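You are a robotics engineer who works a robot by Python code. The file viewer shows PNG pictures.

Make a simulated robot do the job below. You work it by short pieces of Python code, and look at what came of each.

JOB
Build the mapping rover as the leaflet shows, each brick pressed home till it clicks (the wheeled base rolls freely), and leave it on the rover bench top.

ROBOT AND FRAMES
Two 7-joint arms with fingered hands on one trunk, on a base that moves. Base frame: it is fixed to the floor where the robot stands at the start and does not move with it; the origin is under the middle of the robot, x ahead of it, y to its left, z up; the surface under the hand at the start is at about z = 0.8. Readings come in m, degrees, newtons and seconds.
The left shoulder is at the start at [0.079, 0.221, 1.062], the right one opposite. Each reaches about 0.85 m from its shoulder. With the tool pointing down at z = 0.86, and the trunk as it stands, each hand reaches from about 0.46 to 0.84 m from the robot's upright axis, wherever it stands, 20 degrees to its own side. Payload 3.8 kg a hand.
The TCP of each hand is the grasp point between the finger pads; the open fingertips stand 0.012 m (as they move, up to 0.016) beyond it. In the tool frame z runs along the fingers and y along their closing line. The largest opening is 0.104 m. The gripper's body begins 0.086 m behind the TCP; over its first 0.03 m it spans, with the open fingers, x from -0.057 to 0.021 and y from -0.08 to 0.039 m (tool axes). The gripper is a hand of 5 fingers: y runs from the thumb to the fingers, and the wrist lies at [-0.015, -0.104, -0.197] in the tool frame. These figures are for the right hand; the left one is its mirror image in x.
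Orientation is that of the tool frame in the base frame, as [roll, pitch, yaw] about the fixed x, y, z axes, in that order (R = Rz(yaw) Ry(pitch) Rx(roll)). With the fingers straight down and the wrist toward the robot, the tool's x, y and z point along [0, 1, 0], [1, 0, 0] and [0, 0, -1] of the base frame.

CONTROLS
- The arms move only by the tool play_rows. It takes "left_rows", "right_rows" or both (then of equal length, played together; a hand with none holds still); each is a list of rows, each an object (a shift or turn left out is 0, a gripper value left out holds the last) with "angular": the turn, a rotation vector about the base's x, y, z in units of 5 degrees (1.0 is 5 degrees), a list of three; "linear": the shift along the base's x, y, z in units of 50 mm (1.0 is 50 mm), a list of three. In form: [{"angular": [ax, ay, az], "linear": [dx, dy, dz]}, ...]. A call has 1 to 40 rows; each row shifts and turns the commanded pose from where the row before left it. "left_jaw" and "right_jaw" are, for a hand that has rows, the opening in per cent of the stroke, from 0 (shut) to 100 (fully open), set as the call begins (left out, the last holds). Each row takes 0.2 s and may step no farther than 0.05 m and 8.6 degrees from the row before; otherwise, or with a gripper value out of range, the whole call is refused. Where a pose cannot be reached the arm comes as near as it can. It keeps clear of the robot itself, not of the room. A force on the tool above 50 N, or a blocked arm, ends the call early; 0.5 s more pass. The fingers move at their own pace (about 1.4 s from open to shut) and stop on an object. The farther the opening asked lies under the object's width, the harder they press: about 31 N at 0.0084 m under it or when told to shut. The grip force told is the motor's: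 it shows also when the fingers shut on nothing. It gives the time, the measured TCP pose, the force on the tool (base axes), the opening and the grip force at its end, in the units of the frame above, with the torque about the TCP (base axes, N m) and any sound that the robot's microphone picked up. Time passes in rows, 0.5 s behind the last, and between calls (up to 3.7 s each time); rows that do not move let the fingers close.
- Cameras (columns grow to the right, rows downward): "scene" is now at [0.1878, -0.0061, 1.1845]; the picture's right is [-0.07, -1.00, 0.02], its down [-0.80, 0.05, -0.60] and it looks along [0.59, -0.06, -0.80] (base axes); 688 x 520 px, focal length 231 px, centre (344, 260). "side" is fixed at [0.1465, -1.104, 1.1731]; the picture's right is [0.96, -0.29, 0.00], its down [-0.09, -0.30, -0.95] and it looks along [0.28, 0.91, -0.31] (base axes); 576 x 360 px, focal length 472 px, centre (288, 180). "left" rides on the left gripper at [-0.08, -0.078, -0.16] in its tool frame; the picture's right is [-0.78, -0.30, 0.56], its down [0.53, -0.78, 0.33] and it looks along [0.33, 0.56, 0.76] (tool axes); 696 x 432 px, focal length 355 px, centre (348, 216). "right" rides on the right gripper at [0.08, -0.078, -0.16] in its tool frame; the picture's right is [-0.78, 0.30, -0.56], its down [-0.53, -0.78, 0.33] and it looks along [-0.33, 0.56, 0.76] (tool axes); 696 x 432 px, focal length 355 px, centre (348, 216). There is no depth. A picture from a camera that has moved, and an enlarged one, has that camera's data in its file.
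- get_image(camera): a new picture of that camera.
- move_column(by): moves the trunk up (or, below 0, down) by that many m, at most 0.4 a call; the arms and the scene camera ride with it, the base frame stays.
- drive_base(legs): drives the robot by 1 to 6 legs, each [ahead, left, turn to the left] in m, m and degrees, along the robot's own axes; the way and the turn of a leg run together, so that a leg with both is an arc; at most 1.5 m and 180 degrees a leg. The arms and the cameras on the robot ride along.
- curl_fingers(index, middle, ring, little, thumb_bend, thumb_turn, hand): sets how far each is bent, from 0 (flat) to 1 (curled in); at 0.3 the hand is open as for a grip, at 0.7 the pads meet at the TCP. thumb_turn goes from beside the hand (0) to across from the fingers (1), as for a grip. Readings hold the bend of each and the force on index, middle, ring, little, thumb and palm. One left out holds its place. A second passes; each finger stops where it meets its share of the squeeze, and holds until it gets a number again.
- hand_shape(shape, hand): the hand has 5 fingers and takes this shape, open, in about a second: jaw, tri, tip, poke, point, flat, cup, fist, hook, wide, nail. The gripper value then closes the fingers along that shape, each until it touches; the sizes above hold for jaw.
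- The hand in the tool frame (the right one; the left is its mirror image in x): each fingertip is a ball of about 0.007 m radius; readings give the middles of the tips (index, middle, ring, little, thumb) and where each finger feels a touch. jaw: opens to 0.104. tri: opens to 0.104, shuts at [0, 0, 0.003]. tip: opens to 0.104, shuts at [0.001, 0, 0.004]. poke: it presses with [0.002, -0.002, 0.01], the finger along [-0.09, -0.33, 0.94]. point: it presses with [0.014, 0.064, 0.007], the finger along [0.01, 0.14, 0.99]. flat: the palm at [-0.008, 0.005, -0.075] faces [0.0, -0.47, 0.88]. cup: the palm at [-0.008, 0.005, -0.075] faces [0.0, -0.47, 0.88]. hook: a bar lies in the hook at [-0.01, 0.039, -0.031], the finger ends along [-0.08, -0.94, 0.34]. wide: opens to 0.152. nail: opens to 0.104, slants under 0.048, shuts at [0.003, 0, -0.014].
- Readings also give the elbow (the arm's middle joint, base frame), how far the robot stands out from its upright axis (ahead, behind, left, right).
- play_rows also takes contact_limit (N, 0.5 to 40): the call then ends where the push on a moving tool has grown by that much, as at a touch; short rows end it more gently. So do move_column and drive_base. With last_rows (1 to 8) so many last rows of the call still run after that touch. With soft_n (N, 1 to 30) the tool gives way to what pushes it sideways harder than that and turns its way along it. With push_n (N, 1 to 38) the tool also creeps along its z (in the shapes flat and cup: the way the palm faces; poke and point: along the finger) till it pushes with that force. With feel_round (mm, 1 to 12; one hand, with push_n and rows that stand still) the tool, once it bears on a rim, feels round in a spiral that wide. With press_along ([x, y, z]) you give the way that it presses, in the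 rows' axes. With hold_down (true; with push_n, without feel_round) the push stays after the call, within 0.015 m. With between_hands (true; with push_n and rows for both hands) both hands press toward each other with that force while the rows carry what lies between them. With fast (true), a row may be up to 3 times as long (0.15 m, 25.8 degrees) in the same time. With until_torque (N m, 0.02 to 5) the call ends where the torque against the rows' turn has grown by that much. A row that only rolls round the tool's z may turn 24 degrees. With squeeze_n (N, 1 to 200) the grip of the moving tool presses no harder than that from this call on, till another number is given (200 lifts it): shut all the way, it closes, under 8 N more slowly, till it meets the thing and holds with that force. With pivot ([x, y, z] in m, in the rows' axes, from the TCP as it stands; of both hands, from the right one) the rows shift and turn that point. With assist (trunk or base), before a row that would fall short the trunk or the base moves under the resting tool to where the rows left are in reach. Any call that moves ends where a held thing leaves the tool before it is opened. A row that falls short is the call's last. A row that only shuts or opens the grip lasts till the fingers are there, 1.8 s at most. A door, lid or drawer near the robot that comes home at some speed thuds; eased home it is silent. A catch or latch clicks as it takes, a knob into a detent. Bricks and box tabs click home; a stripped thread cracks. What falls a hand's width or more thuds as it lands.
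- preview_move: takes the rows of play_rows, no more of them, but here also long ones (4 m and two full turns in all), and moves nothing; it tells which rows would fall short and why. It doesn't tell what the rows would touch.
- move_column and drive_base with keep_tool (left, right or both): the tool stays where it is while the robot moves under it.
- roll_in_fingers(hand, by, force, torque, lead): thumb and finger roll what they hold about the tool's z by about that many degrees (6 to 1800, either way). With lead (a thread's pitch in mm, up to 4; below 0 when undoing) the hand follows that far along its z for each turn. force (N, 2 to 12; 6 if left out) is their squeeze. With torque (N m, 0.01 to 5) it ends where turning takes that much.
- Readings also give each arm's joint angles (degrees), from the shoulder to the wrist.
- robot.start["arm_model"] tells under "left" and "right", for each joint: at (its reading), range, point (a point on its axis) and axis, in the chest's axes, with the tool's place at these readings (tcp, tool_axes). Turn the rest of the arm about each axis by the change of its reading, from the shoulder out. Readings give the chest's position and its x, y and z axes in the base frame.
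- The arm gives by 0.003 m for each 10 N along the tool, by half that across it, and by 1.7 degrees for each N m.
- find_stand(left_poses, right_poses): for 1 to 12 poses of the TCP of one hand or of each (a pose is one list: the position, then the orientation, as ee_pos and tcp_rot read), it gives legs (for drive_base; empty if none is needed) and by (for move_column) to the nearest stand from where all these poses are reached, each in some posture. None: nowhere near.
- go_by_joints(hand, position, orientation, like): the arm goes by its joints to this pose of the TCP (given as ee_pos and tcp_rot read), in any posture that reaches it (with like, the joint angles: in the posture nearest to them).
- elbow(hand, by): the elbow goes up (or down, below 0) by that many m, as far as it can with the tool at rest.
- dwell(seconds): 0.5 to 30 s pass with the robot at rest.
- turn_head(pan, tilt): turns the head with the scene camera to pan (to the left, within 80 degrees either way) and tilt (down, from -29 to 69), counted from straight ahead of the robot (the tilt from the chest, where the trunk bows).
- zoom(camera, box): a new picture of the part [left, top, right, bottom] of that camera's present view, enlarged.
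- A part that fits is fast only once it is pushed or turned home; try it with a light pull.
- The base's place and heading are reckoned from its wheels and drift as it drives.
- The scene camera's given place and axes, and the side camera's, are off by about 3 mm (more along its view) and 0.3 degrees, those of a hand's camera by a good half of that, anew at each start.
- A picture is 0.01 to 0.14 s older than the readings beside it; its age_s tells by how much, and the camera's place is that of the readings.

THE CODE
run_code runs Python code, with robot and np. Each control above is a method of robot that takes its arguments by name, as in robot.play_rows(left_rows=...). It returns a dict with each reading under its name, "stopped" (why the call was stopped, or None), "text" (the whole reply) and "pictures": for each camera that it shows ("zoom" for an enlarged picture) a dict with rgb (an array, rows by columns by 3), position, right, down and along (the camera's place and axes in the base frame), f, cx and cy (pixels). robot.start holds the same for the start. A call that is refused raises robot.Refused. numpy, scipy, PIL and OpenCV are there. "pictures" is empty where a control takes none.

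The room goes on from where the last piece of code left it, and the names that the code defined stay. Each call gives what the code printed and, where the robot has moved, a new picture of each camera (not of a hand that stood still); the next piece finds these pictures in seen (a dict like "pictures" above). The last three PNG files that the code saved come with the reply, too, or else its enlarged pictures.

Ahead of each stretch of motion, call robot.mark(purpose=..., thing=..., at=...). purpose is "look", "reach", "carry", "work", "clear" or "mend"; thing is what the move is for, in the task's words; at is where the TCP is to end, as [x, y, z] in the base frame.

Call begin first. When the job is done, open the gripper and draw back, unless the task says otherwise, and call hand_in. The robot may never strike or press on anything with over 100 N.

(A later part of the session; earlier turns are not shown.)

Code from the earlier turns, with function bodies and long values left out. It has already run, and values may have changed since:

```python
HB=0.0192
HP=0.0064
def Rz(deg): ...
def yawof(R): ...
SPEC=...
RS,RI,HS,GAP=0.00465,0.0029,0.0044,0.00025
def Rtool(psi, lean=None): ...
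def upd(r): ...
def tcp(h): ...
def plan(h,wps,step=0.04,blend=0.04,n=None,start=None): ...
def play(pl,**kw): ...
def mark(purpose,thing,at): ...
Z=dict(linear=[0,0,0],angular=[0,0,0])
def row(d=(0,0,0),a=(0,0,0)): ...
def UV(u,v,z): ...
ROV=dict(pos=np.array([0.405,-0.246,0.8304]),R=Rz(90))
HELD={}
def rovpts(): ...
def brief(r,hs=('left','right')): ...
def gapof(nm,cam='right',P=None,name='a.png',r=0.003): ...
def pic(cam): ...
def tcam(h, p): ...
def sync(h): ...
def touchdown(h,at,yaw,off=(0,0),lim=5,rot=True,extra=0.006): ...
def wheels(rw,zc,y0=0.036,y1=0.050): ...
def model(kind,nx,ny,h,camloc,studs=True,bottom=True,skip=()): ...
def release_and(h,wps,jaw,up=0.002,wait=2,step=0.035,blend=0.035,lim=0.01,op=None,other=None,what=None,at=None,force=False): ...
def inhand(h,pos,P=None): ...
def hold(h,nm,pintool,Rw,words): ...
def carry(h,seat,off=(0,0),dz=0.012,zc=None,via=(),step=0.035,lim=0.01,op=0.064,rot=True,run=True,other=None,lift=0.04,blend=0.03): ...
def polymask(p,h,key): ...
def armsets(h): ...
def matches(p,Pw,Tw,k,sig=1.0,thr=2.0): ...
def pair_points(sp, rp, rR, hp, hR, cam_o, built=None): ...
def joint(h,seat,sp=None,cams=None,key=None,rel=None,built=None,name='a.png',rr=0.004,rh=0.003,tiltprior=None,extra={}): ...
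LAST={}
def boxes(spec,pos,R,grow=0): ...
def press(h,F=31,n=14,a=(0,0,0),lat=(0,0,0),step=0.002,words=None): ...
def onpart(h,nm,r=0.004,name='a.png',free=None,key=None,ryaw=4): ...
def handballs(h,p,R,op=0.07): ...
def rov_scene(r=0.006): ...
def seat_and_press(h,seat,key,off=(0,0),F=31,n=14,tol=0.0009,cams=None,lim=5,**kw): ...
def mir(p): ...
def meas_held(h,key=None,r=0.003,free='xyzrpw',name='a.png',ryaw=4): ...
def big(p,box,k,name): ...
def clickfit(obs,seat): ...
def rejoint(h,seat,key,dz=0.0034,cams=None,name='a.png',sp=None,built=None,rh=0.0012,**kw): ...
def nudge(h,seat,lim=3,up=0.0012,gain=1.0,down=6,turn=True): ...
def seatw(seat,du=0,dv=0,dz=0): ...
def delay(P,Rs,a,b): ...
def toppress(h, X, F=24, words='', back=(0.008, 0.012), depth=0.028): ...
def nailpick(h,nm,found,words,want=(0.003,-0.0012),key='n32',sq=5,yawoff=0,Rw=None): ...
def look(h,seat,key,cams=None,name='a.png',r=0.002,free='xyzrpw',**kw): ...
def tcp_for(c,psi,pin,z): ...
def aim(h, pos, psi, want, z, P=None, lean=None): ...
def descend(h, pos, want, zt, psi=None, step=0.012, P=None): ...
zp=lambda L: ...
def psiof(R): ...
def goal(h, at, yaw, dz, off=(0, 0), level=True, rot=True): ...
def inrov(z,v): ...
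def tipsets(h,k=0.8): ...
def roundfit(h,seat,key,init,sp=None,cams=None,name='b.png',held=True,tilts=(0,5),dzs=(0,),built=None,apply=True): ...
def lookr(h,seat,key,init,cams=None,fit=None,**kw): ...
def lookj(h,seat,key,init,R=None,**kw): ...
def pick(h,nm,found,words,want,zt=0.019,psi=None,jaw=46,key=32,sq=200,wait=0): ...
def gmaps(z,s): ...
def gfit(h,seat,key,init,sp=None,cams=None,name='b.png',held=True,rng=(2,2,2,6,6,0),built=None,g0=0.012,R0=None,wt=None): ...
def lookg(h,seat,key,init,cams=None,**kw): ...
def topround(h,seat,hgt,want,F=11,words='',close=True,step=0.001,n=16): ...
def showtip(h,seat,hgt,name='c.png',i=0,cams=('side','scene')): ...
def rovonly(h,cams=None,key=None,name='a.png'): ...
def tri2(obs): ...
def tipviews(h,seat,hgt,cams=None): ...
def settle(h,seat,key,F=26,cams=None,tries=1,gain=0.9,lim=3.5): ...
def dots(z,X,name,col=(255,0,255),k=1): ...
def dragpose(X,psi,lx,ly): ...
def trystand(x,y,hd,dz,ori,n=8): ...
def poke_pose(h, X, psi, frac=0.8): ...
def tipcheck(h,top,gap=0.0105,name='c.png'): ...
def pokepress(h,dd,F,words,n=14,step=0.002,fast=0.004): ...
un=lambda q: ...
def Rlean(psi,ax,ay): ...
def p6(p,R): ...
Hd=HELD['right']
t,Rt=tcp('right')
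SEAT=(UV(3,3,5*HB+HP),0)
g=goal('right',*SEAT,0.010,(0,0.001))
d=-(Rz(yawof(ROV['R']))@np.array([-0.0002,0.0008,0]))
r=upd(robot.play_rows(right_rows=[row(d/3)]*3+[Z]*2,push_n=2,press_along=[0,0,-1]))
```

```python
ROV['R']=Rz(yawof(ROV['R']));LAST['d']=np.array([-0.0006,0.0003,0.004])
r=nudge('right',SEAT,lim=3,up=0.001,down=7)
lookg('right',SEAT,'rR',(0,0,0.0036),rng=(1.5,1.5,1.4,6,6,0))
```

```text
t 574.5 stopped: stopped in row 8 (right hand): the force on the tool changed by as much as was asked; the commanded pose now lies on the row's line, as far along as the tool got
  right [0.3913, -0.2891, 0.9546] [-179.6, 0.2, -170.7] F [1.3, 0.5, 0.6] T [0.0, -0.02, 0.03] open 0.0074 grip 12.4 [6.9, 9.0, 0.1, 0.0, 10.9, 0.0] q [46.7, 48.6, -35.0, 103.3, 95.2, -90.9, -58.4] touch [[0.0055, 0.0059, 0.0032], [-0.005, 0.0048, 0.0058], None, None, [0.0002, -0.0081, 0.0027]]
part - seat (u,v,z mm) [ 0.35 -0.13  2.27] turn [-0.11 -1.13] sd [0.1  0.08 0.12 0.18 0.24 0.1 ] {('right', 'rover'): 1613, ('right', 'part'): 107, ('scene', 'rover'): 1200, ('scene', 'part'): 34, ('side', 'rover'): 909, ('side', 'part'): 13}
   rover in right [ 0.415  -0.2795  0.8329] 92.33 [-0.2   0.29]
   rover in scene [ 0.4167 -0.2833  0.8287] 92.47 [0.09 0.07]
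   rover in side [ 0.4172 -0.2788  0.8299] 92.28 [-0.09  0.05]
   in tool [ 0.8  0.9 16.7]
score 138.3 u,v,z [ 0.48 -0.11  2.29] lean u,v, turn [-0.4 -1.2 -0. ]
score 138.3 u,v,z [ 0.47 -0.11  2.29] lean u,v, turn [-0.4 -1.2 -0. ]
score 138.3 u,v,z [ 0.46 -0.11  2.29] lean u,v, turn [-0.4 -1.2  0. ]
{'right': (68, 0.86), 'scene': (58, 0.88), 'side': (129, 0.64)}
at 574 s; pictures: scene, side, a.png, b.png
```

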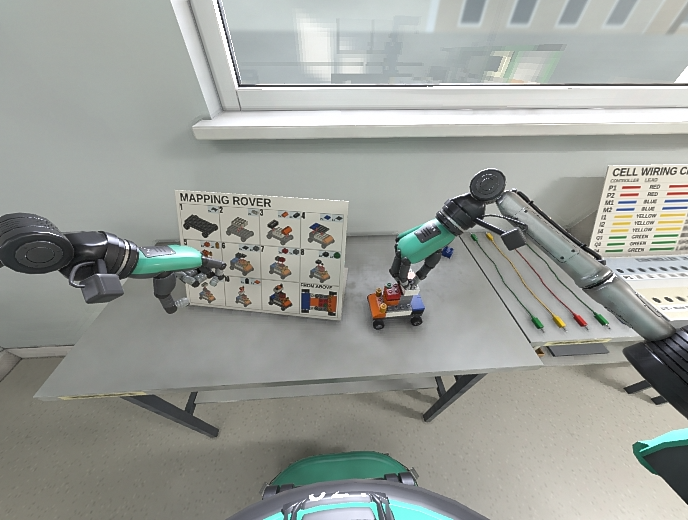

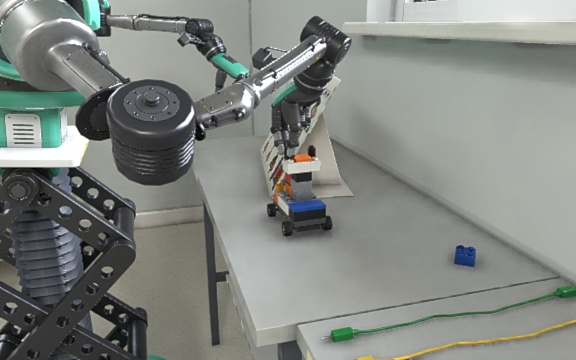

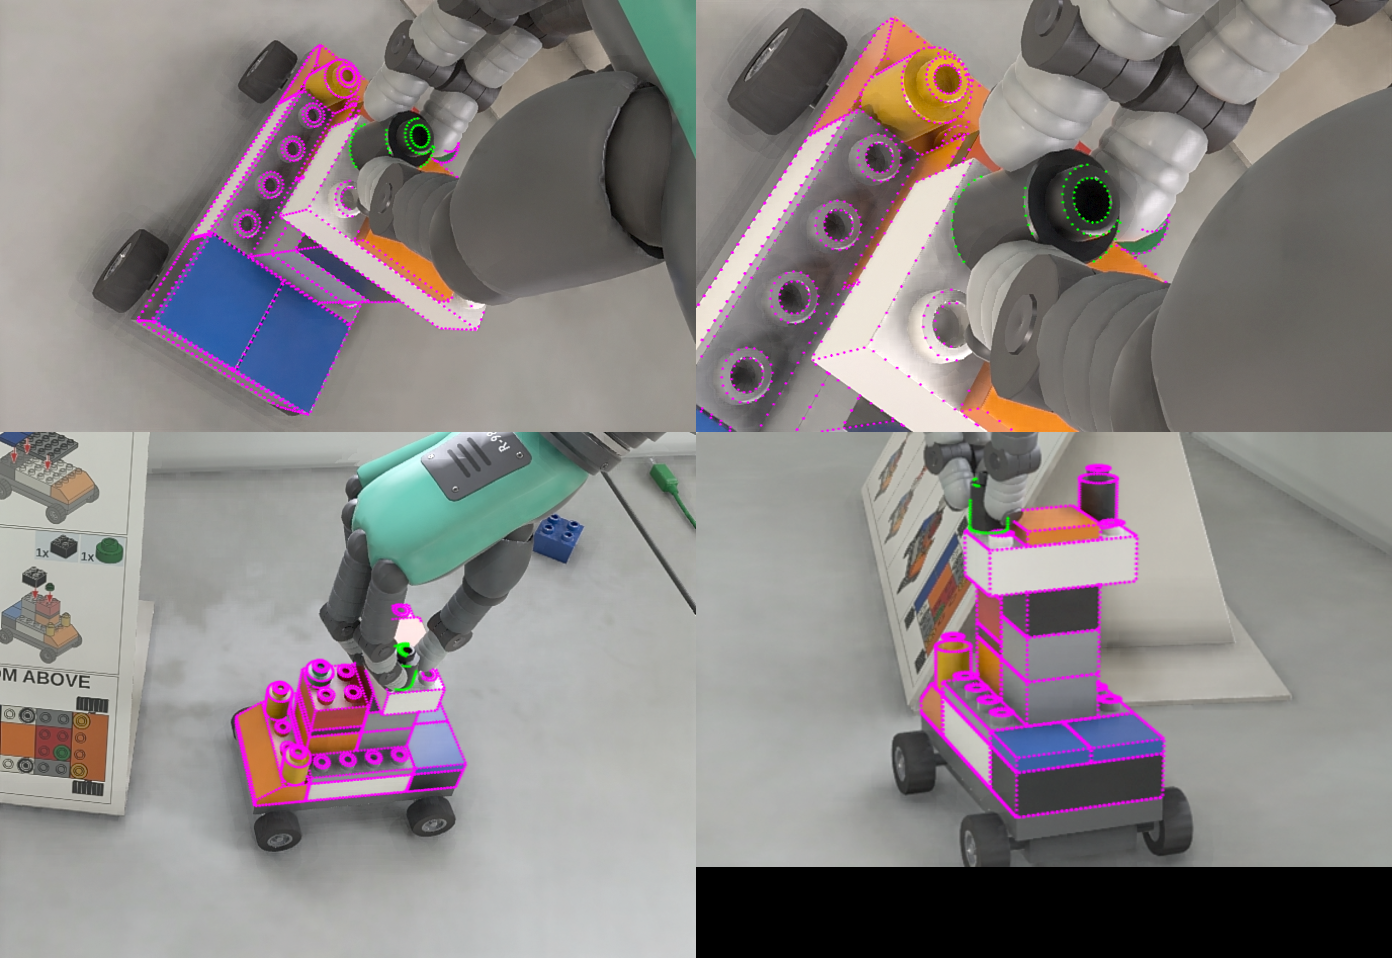

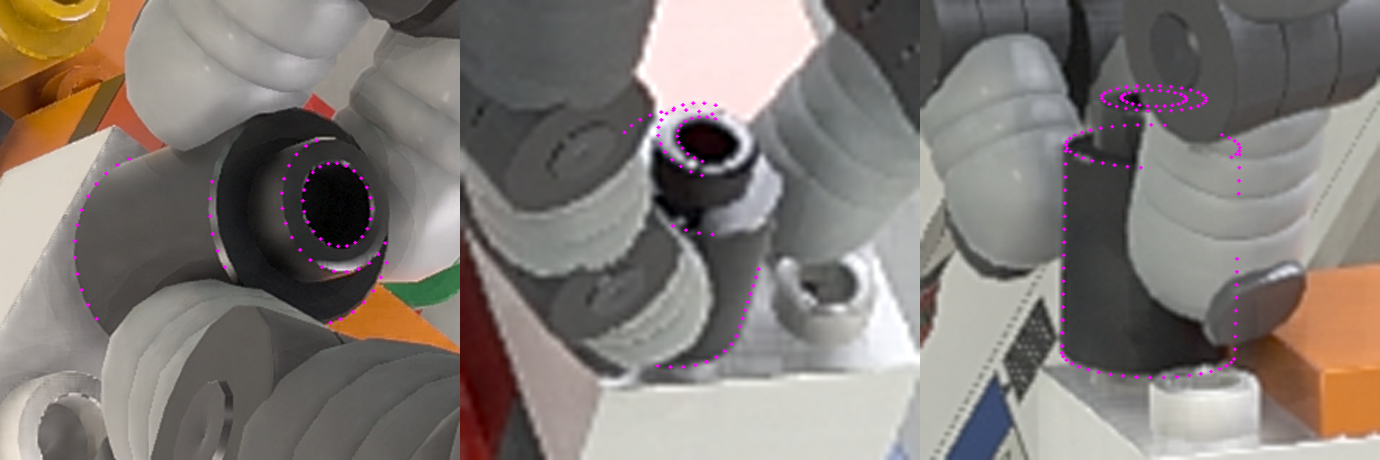

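```python
r=press('right',14,10,step=0.0015);print(r['right_fingertips'])
lookg('right',SEAT,'rR',(0,0,0.001),rng=(1,1,2,6,6,0))
```

```text
t 576.6 stopped: stopped in row 8 (right hand): the force on the tool changed by as much as was asked; the commanded pose now lies on the row's line, as far along as the tool got
  right [0.3916, -0.2888, 0.9515] [-179.5, 0.3, -170.2] F [-0.8, -0.3, 1.4] T [-0.02, -0.02, 0.05] open 0.008 grip 14.7 [7.5, 9.5, 0.1, 0.1, 13.2, 0.1] q [46.8, 48.3, -35.1, 102.9, 94.9, -91.0, -58.8] touch [[0.0048, 0.0058, 0.0039], [-0.0058, 0.0052, 0.0048], None, None, [0.0003, -0.0086, 0.0029]]
[[0.008, 0.0098, 0.0036], [-0.0093, 0.008, 0.0031], [-0.0254, -0.0045, -0.066], [-0.0368, -0.0058, -0.0714], [0.0005, -0.0116, 0.0035]]
part - seat (u,v,z mm) [-1.08  0.33  1.46] turn [-2.5   2.67] sd [0.15 0.09 0.14 0.24 0.37 0.1 ] {('right', 'rover'): 1572, ('right', 'part'): 61, ('scene', 'rover'): 1185, ('scene', 'part'): 12, ('side', 'rover'): 921, ('side', 'part'): 20}
   rover in right [ 0.4151 -0.2781  0.8329] 92.38 [-0.17  0.29]
   rover in scene [ 0.4169 -0.2825  0.8287] 92.51 [0.04 0.05]
   rover in side [ 0.4173 -0.2781  0.8299] 92.27 [-0.08  0.07]
   in tool [ 1.9 -0.1 15.3]
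score 136.6 u,v,z [ 0.1  -0.01  0.49] lean u,v, turn [ 1.  -1.2  0. ]
score 136.6 u,v,z [-0.06 -0.14  0.51] lean u,v, turn [ 1.4 -0.9  0. ]
score 136.6 u,v,z [-0.07 -0.13  0.52] lean u,v, turn [ 1.4 -0.9 -0. ]
{'right': (67, 0.87), 'scene': (51, 0.87), 'side': (137, 0.63)}
at 577 s; pictures: scene, side, a.png, b.png
```

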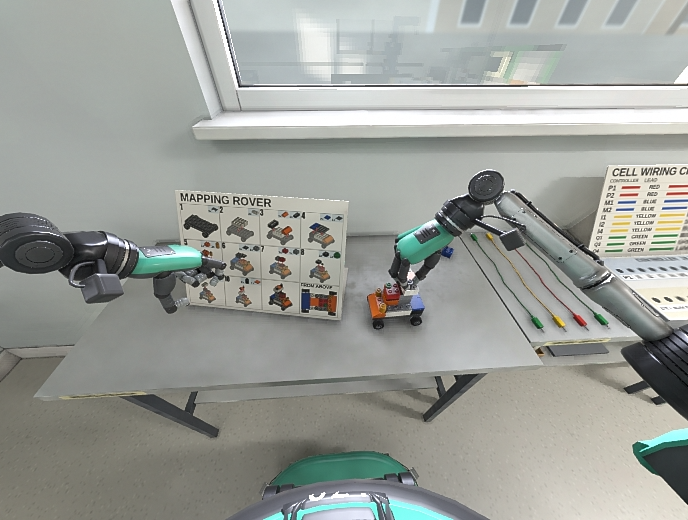

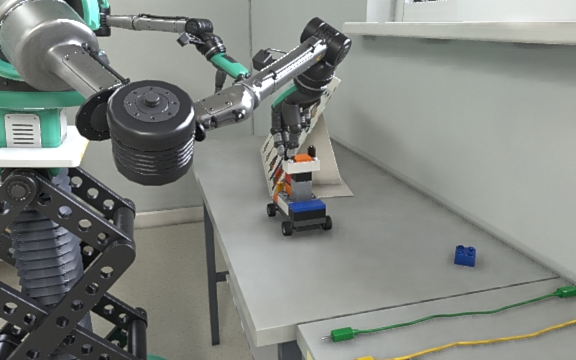

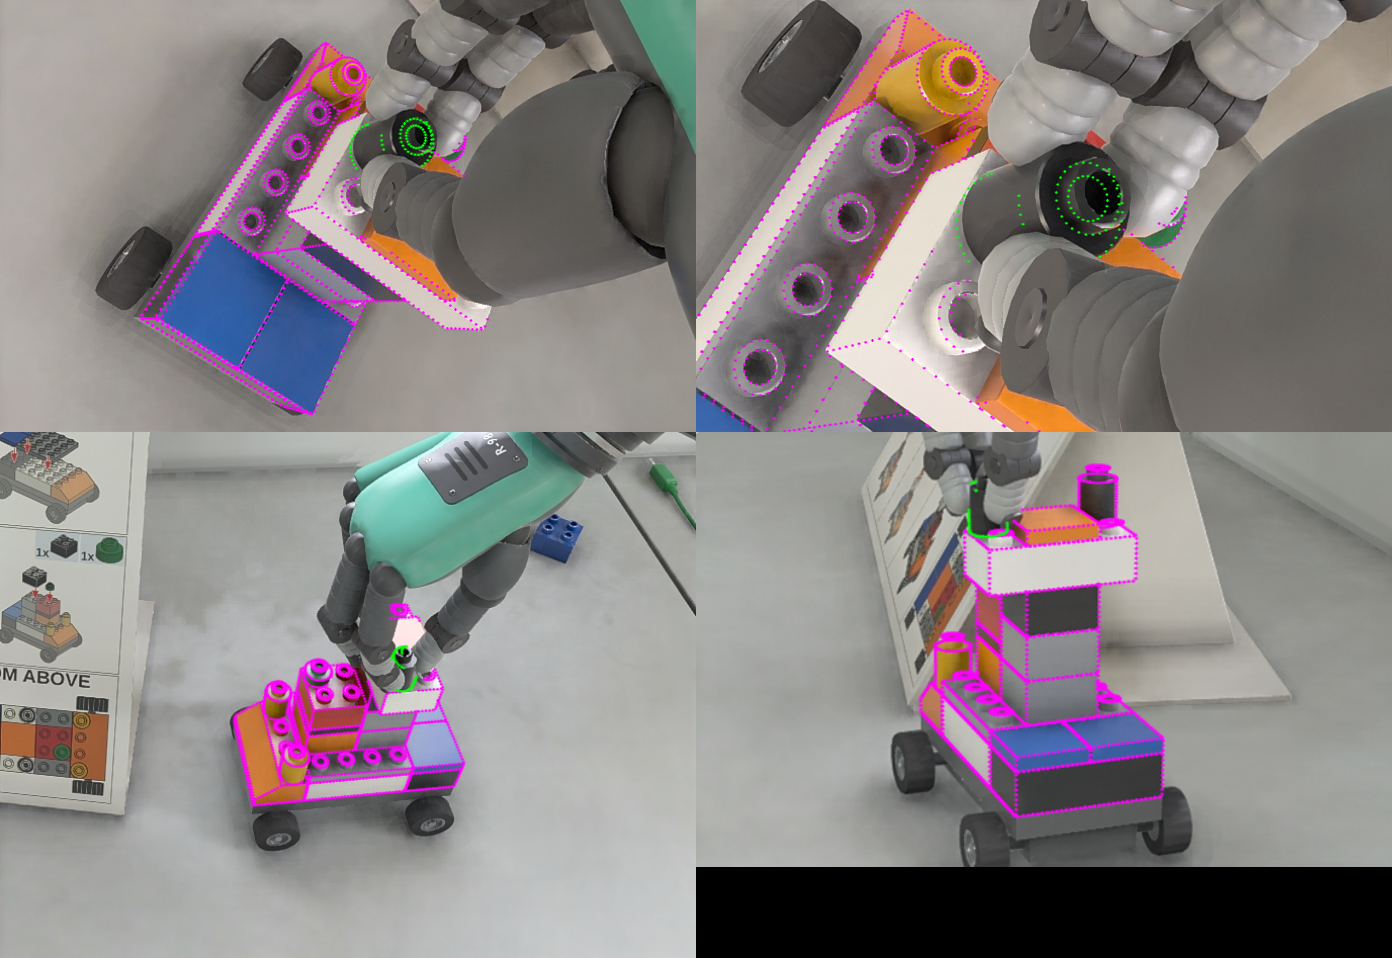

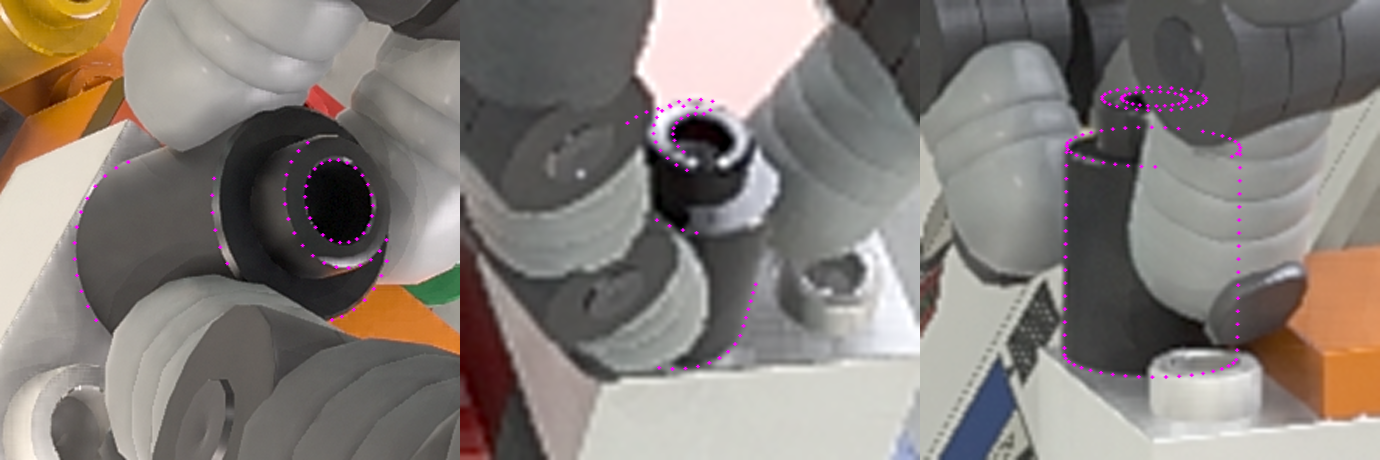

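```python
t,Rt=tcp('right');top=SEAT[0]+[0,0,0.0005+HB+HS];Xw=HELD['right']['pos']+[0,0,HB+HS]
g=poke_pose('right',Xw+[0,0,0.0068+0.016],90);print(Xw,g[0],t)
r=release_and('right',[(t+[0,0,0.027],None),g],30,up=0.0006,wait=2,step=0.025,blend=0.008,what=('reach','second black round brick'))
if r:
    r=upd(robot.hand_shape(shape='poke',hand='right'));brief(r,['right']);print(r['right_fingertips'])
    lookg('right',SEAT,None,(0,0,0.001),sp=SPEC['r1'],rng=(1.5,1.5,2,6,6,0));e=tipcheck('right',top)
```

```text
[ 0.3912 -0.2864  0.9594] [ 0.3932 -0.2879  0.9844] [ 0.3916 -0.2888  0.9515]
right rows 7 leaf (0.114, 7, 0) wall (0.281, 13) sill 0.213 ikerr 0.0001 q [ 40.  51. -26. 101. 108. -85. -56.]
hand gap 0.299
['every row is in reach']
SAFE
t 580.3 stopped: None
  right [0.3943, -0.2883, 0.984] [164.4, -4.4, -179.4] F [-0.6, 0.2, 0.2] T [0.03, 0.04, 0.04] open 0.0329 grip 0.1 [0.0, 0.0, 0.0, 0.0, 0.0, 0.1] q [39.9, 50.3, -25.3, 100.7, 107.6, -85.4, -55.5] touch None
t 581.9 stopped: None
  right [0.3941, -0.2884, 0.9838] [164.4, -4.4, -179.3] F [-0.3, -0.4, 0.3] T [0.02, -0.01, 0.01] open 0.0 grip 0.1 [0.1, 0.1, 0.0, 0.0, 0.1, 0.0] q [39.9, 50.3, -25.3, 100.6, 107.6, -85.4, -55.5] touch None
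[[0.0017, 0.0051, 0.0042], [-0.0088, -0.0022, -0.0448], [-0.0246, -0.0076, -0.0515], [-0.0375, -0.0095, -0.0572], [0.0102, 0.0001, -0.0376]]
part - seat (u,v,z mm) [0.2  0.19 0.1 ] turn [ 7.56 -2.28] sd [0.2  0.1  0.08 0.57 0.62 0.11] {('right', 'rover'): 583, ('right', 'part'): 10, ('scene', 'rover'): 505, ('scene', 'part'): 32, ('side', 'rover'): 938, ('side', 'part'): 61}
   rover in right [ 0.4168 -0.283   0.8327] 92.4 [-0.25  0.2 ]
   rover in scene [ 0.4165 -0.2868  0.8297] 92.52 [0.02 0.06]
   rover in side [ 0.4178 -0.2878  0.8298] 92.33 [-0.13 -0.03]
score 196.7 u,v,z [-1.5   1.5   1.23] lean u,v, turn [-6.  -2.4  0. ]
score 196.7 u,v,z [-1.5   1.5   1.24] lean u,v, turn [-5.9 -2.4  0. ]
score 196.7 u,v,z [-1.5   1.5   1.22] lean u,v, turn [-6.  -2.5 -0. ]
{'right': (144, 0.44), 'scene': (144, 0.8), 'side': (144, 0.74)}
tip - top (u,v,z) [ 4.5 -0.7 23.5]
at 582 s; pictures: scene, right, side, a.png, b.png, c.png
```

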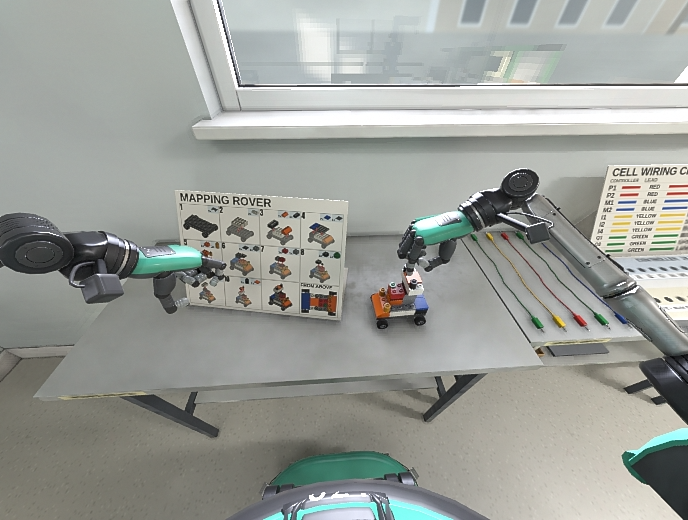

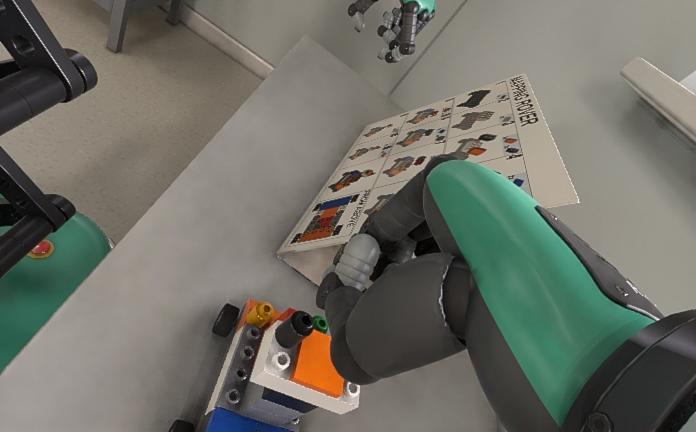

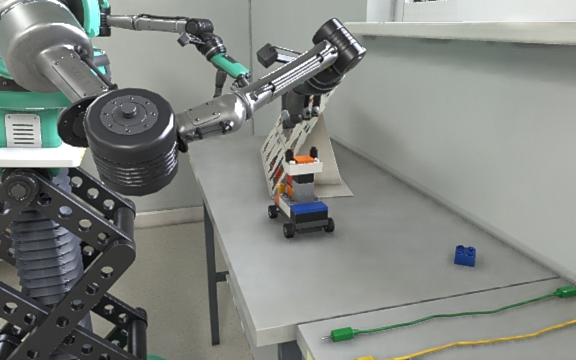

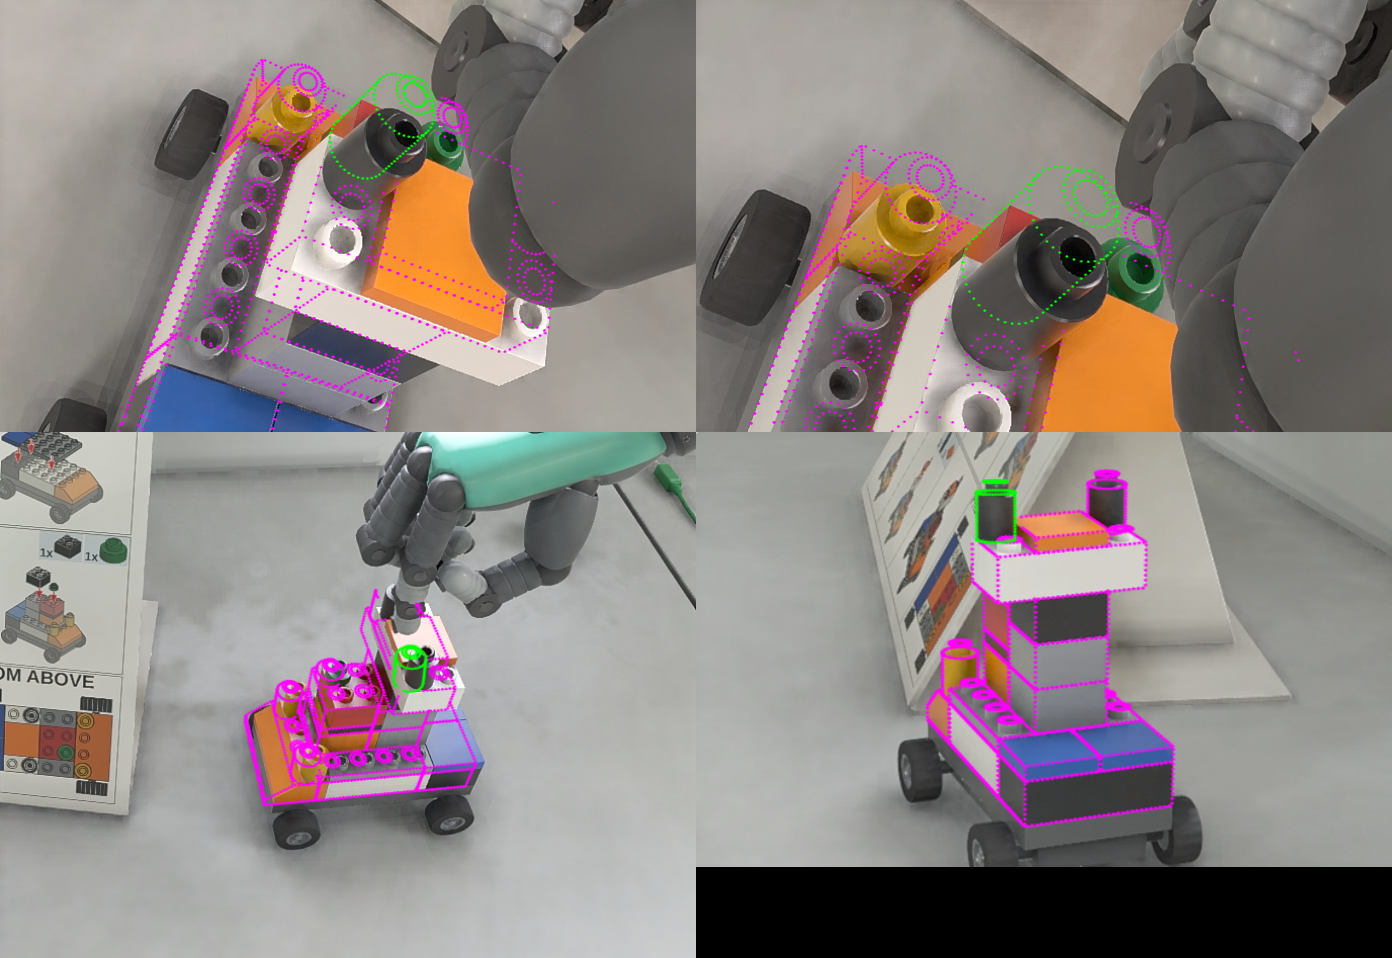

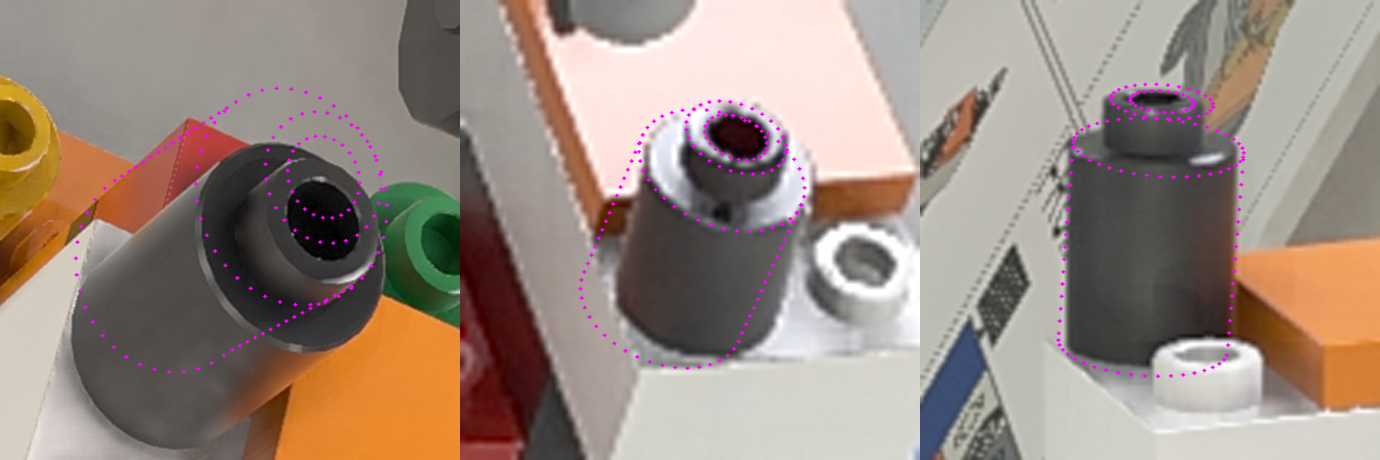

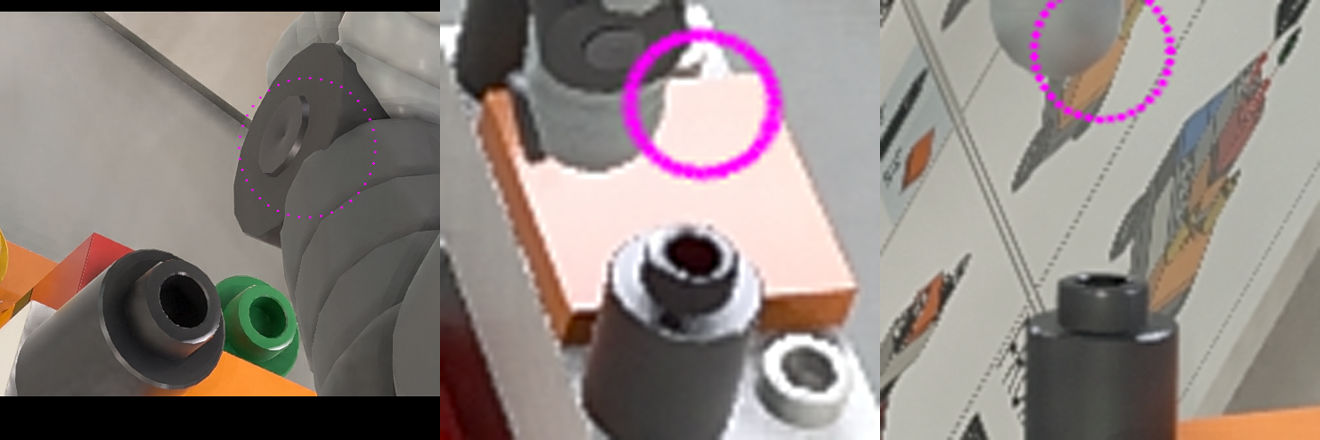

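```python
rov_scene(0.012)
lookg('right',SEAT,None,(0,0,0.001),sp=SPEC['r1'],rng=(1.5,1.5,2,6,6,0));e=tipcheck('right',top)
```

```text
rover/scene [ 0.4165 -0.2923  0.83  ] yaw 92.54 tilt [0. 0.] inl 0.59 1699 sd [0.04 0.03 0.06]
part - seat (u,v,z mm) [-0.16  0.06  0.29] turn [-0.52  1.04] sd [0.07 0.06 0.08 0.18 0.21 0.1 ] {('right', 'rover'): 1415, ('right', 'part'): 116, ('scene', 'rover'): 1286, ('scene', 'part'): 38, ('side', 'rover'): 925, ('side', 'part'): 67}
   rover in right [ 0.4172 -0.2904  0.8325] 92.33 [-0.27  0.29]
   rover in scene [ 0.4172 -0.2927  0.8289] 92.46 [0.02 0.02]
   rover in side [ 0.4178 -0.288   0.8298] 92.38 [-0.13  0.02]
score 268.1 u,v,z [ 0.31 -0.11  0.23] lean u,v, turn [ 1.4 -1.2 -0. ]
score 268.1 u,v,z [ 0.33 -0.13  0.23] lean u,v, turn [ 1.3 -1.1  0. ]
score 268.1 u,v,z [ 0.33 -0.13  0.24] lean u,v, turn [ 1.3 -1.1  0. ]
{'right': (144, 0.85), 'scene': (144, 0.87), 'side': (144, 0.81)}
tip - top (u,v,z) [11.7 -0.7 23.8]
at 582 s; pictures: a.png, b.png, c.png
```

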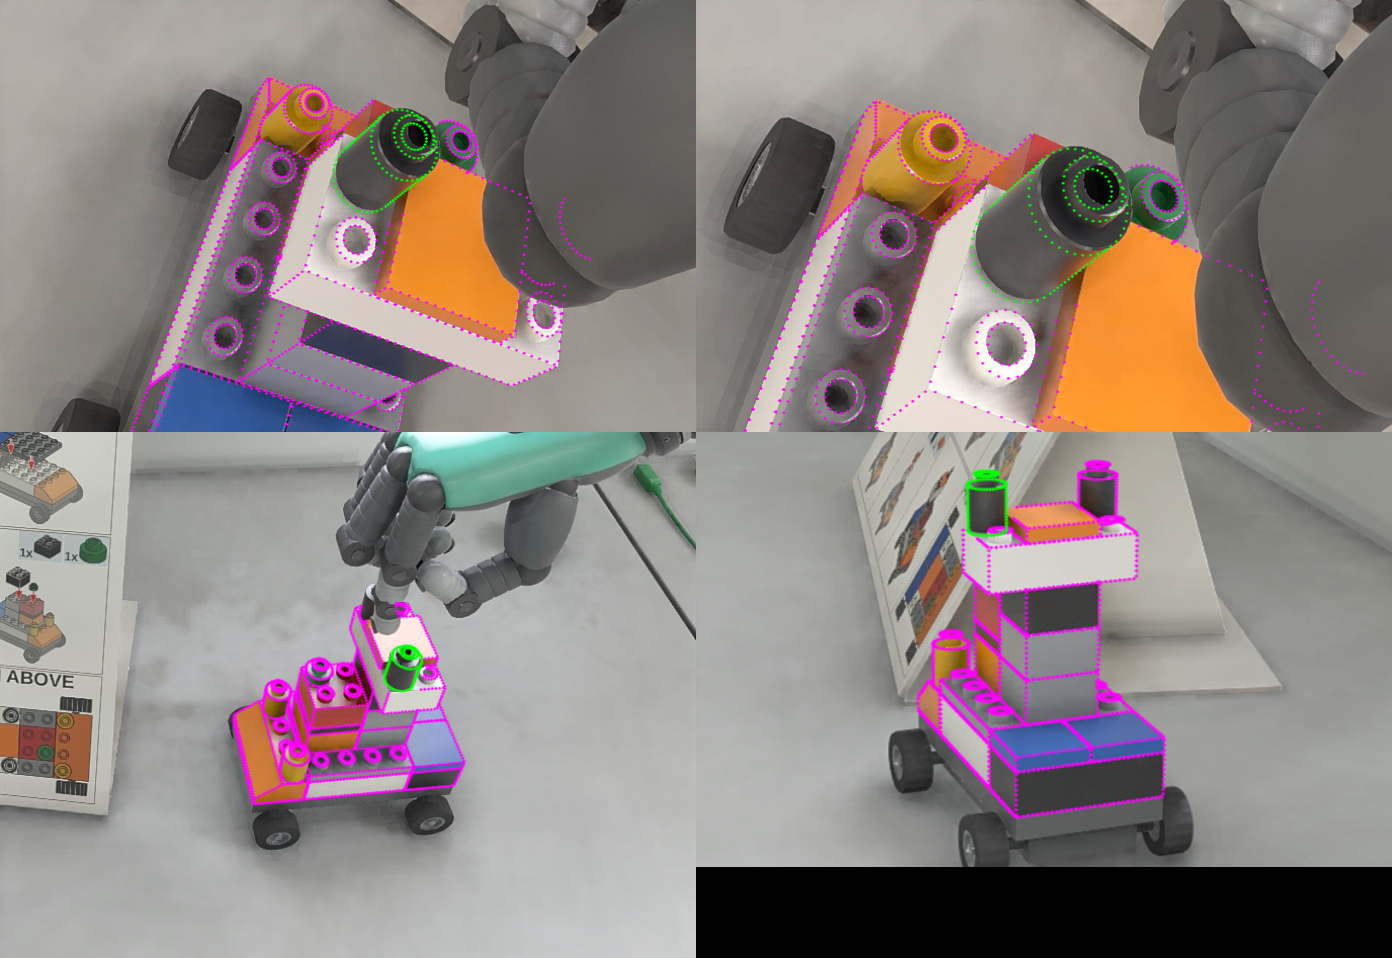

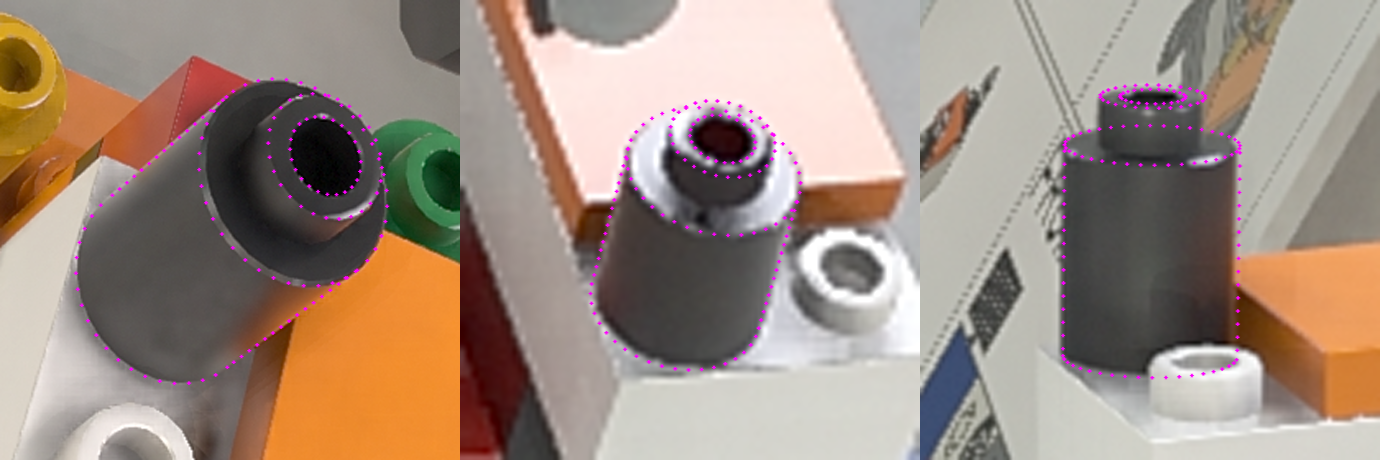

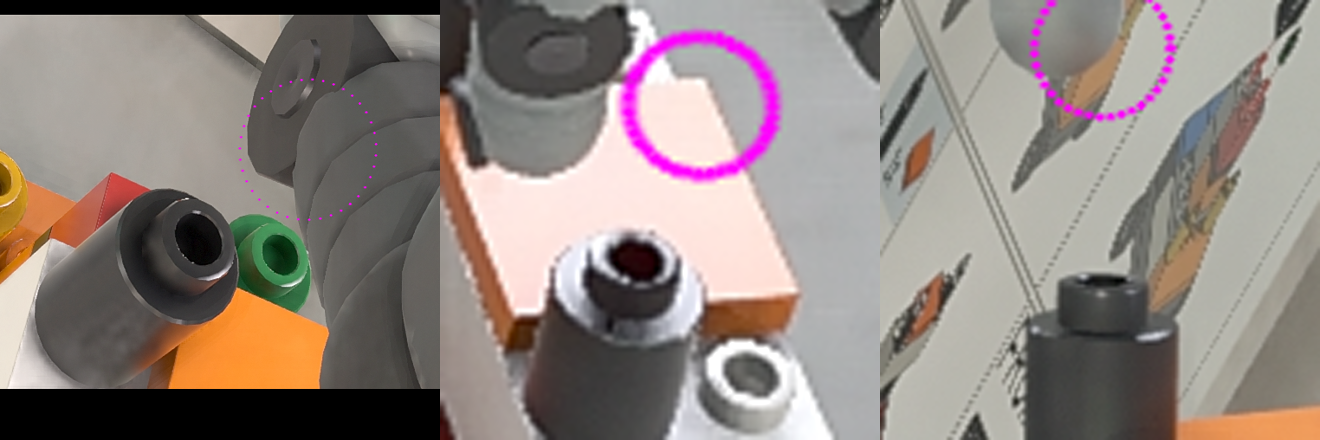

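```python
dd=-(Rz(yawof(ROV['R']))@np.r_[e[:2],0]);t,Rt=tcp('right')
mark('reach','second black round brick',t+dd-[0,0,0.012])
r=play({'right':plan('right',[(t+dd-[0,0,0.004],Rt),(t+dd-[0,0,0.012],Rt)],0.005,0.004)});brief(r,['right']);print(r['right_fingertips'][0])
lookg('right',SEAT,None,(0,0,0.0005),sp=SPEC['r1'],rng=(1,1,1,4,4,0));e=tipcheck('right',top)
```

```text
t 583.5 stopped: None
  right [0.3928, -0.2997, 0.9723] [164.4, -4.4, -179.3] F [0.4, 0.1, 0.1] T [0.0, 0.0, -0.01] open 0.0 grip 0.1 [0.0, 0.1, 0.0, 0.1, 0.0, 0.0] q [38.0, 51.1, -24.7, 99.6, 107.9, -85.4, -58.2] touch None
[0.003, -0.0009, 0.0034]
part - seat (u,v,z mm) [ 0.89 -0.13  0.19] turn [-4.   -3.38] sd [0.09 0.06 0.09 0.23 0.29 0.1 ] {('right', 'rover'): 1330, ('right', 'part'): 61, ('scene', 'rover'): 1316, ('scene', 'part'): 35, ('side', 'rover'): 929, ('side', 'part'): 32}
   rover in right [ 0.4162 -0.2895  0.833 ] 92.39 [-0.26  0.25]
   rover in scene [ 0.4171 -0.2926  0.829 ] 92.48 [ 0.01 -0.03]
   rover in side [ 0.4177 -0.2883  0.8299] 92.28 [-0.15  0.02]
score 201.5 u,v,z [ 0.39 -0.17  0.06] lean u,v, turn [ 2.3 -1.8  0. ]
score 201.5 u,v,z [ 0.39 -0.17  0.06] lean u,v, turn [ 2.3 -1.8 -0. ]
score 201.5 u,v,z [ 0.39 -0.16  0.06] lean u,v, turn [ 2.3 -1.8 -0. ]
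{'right': (90, 0.85), 'scene': (105, 0.86), 'side': (144, 0.82)}
tip - top (u,v,z) [ 0.4 -0.  11.2]
at 584 s; pictures: scene, right, side, a.png, b.png, c.png
```

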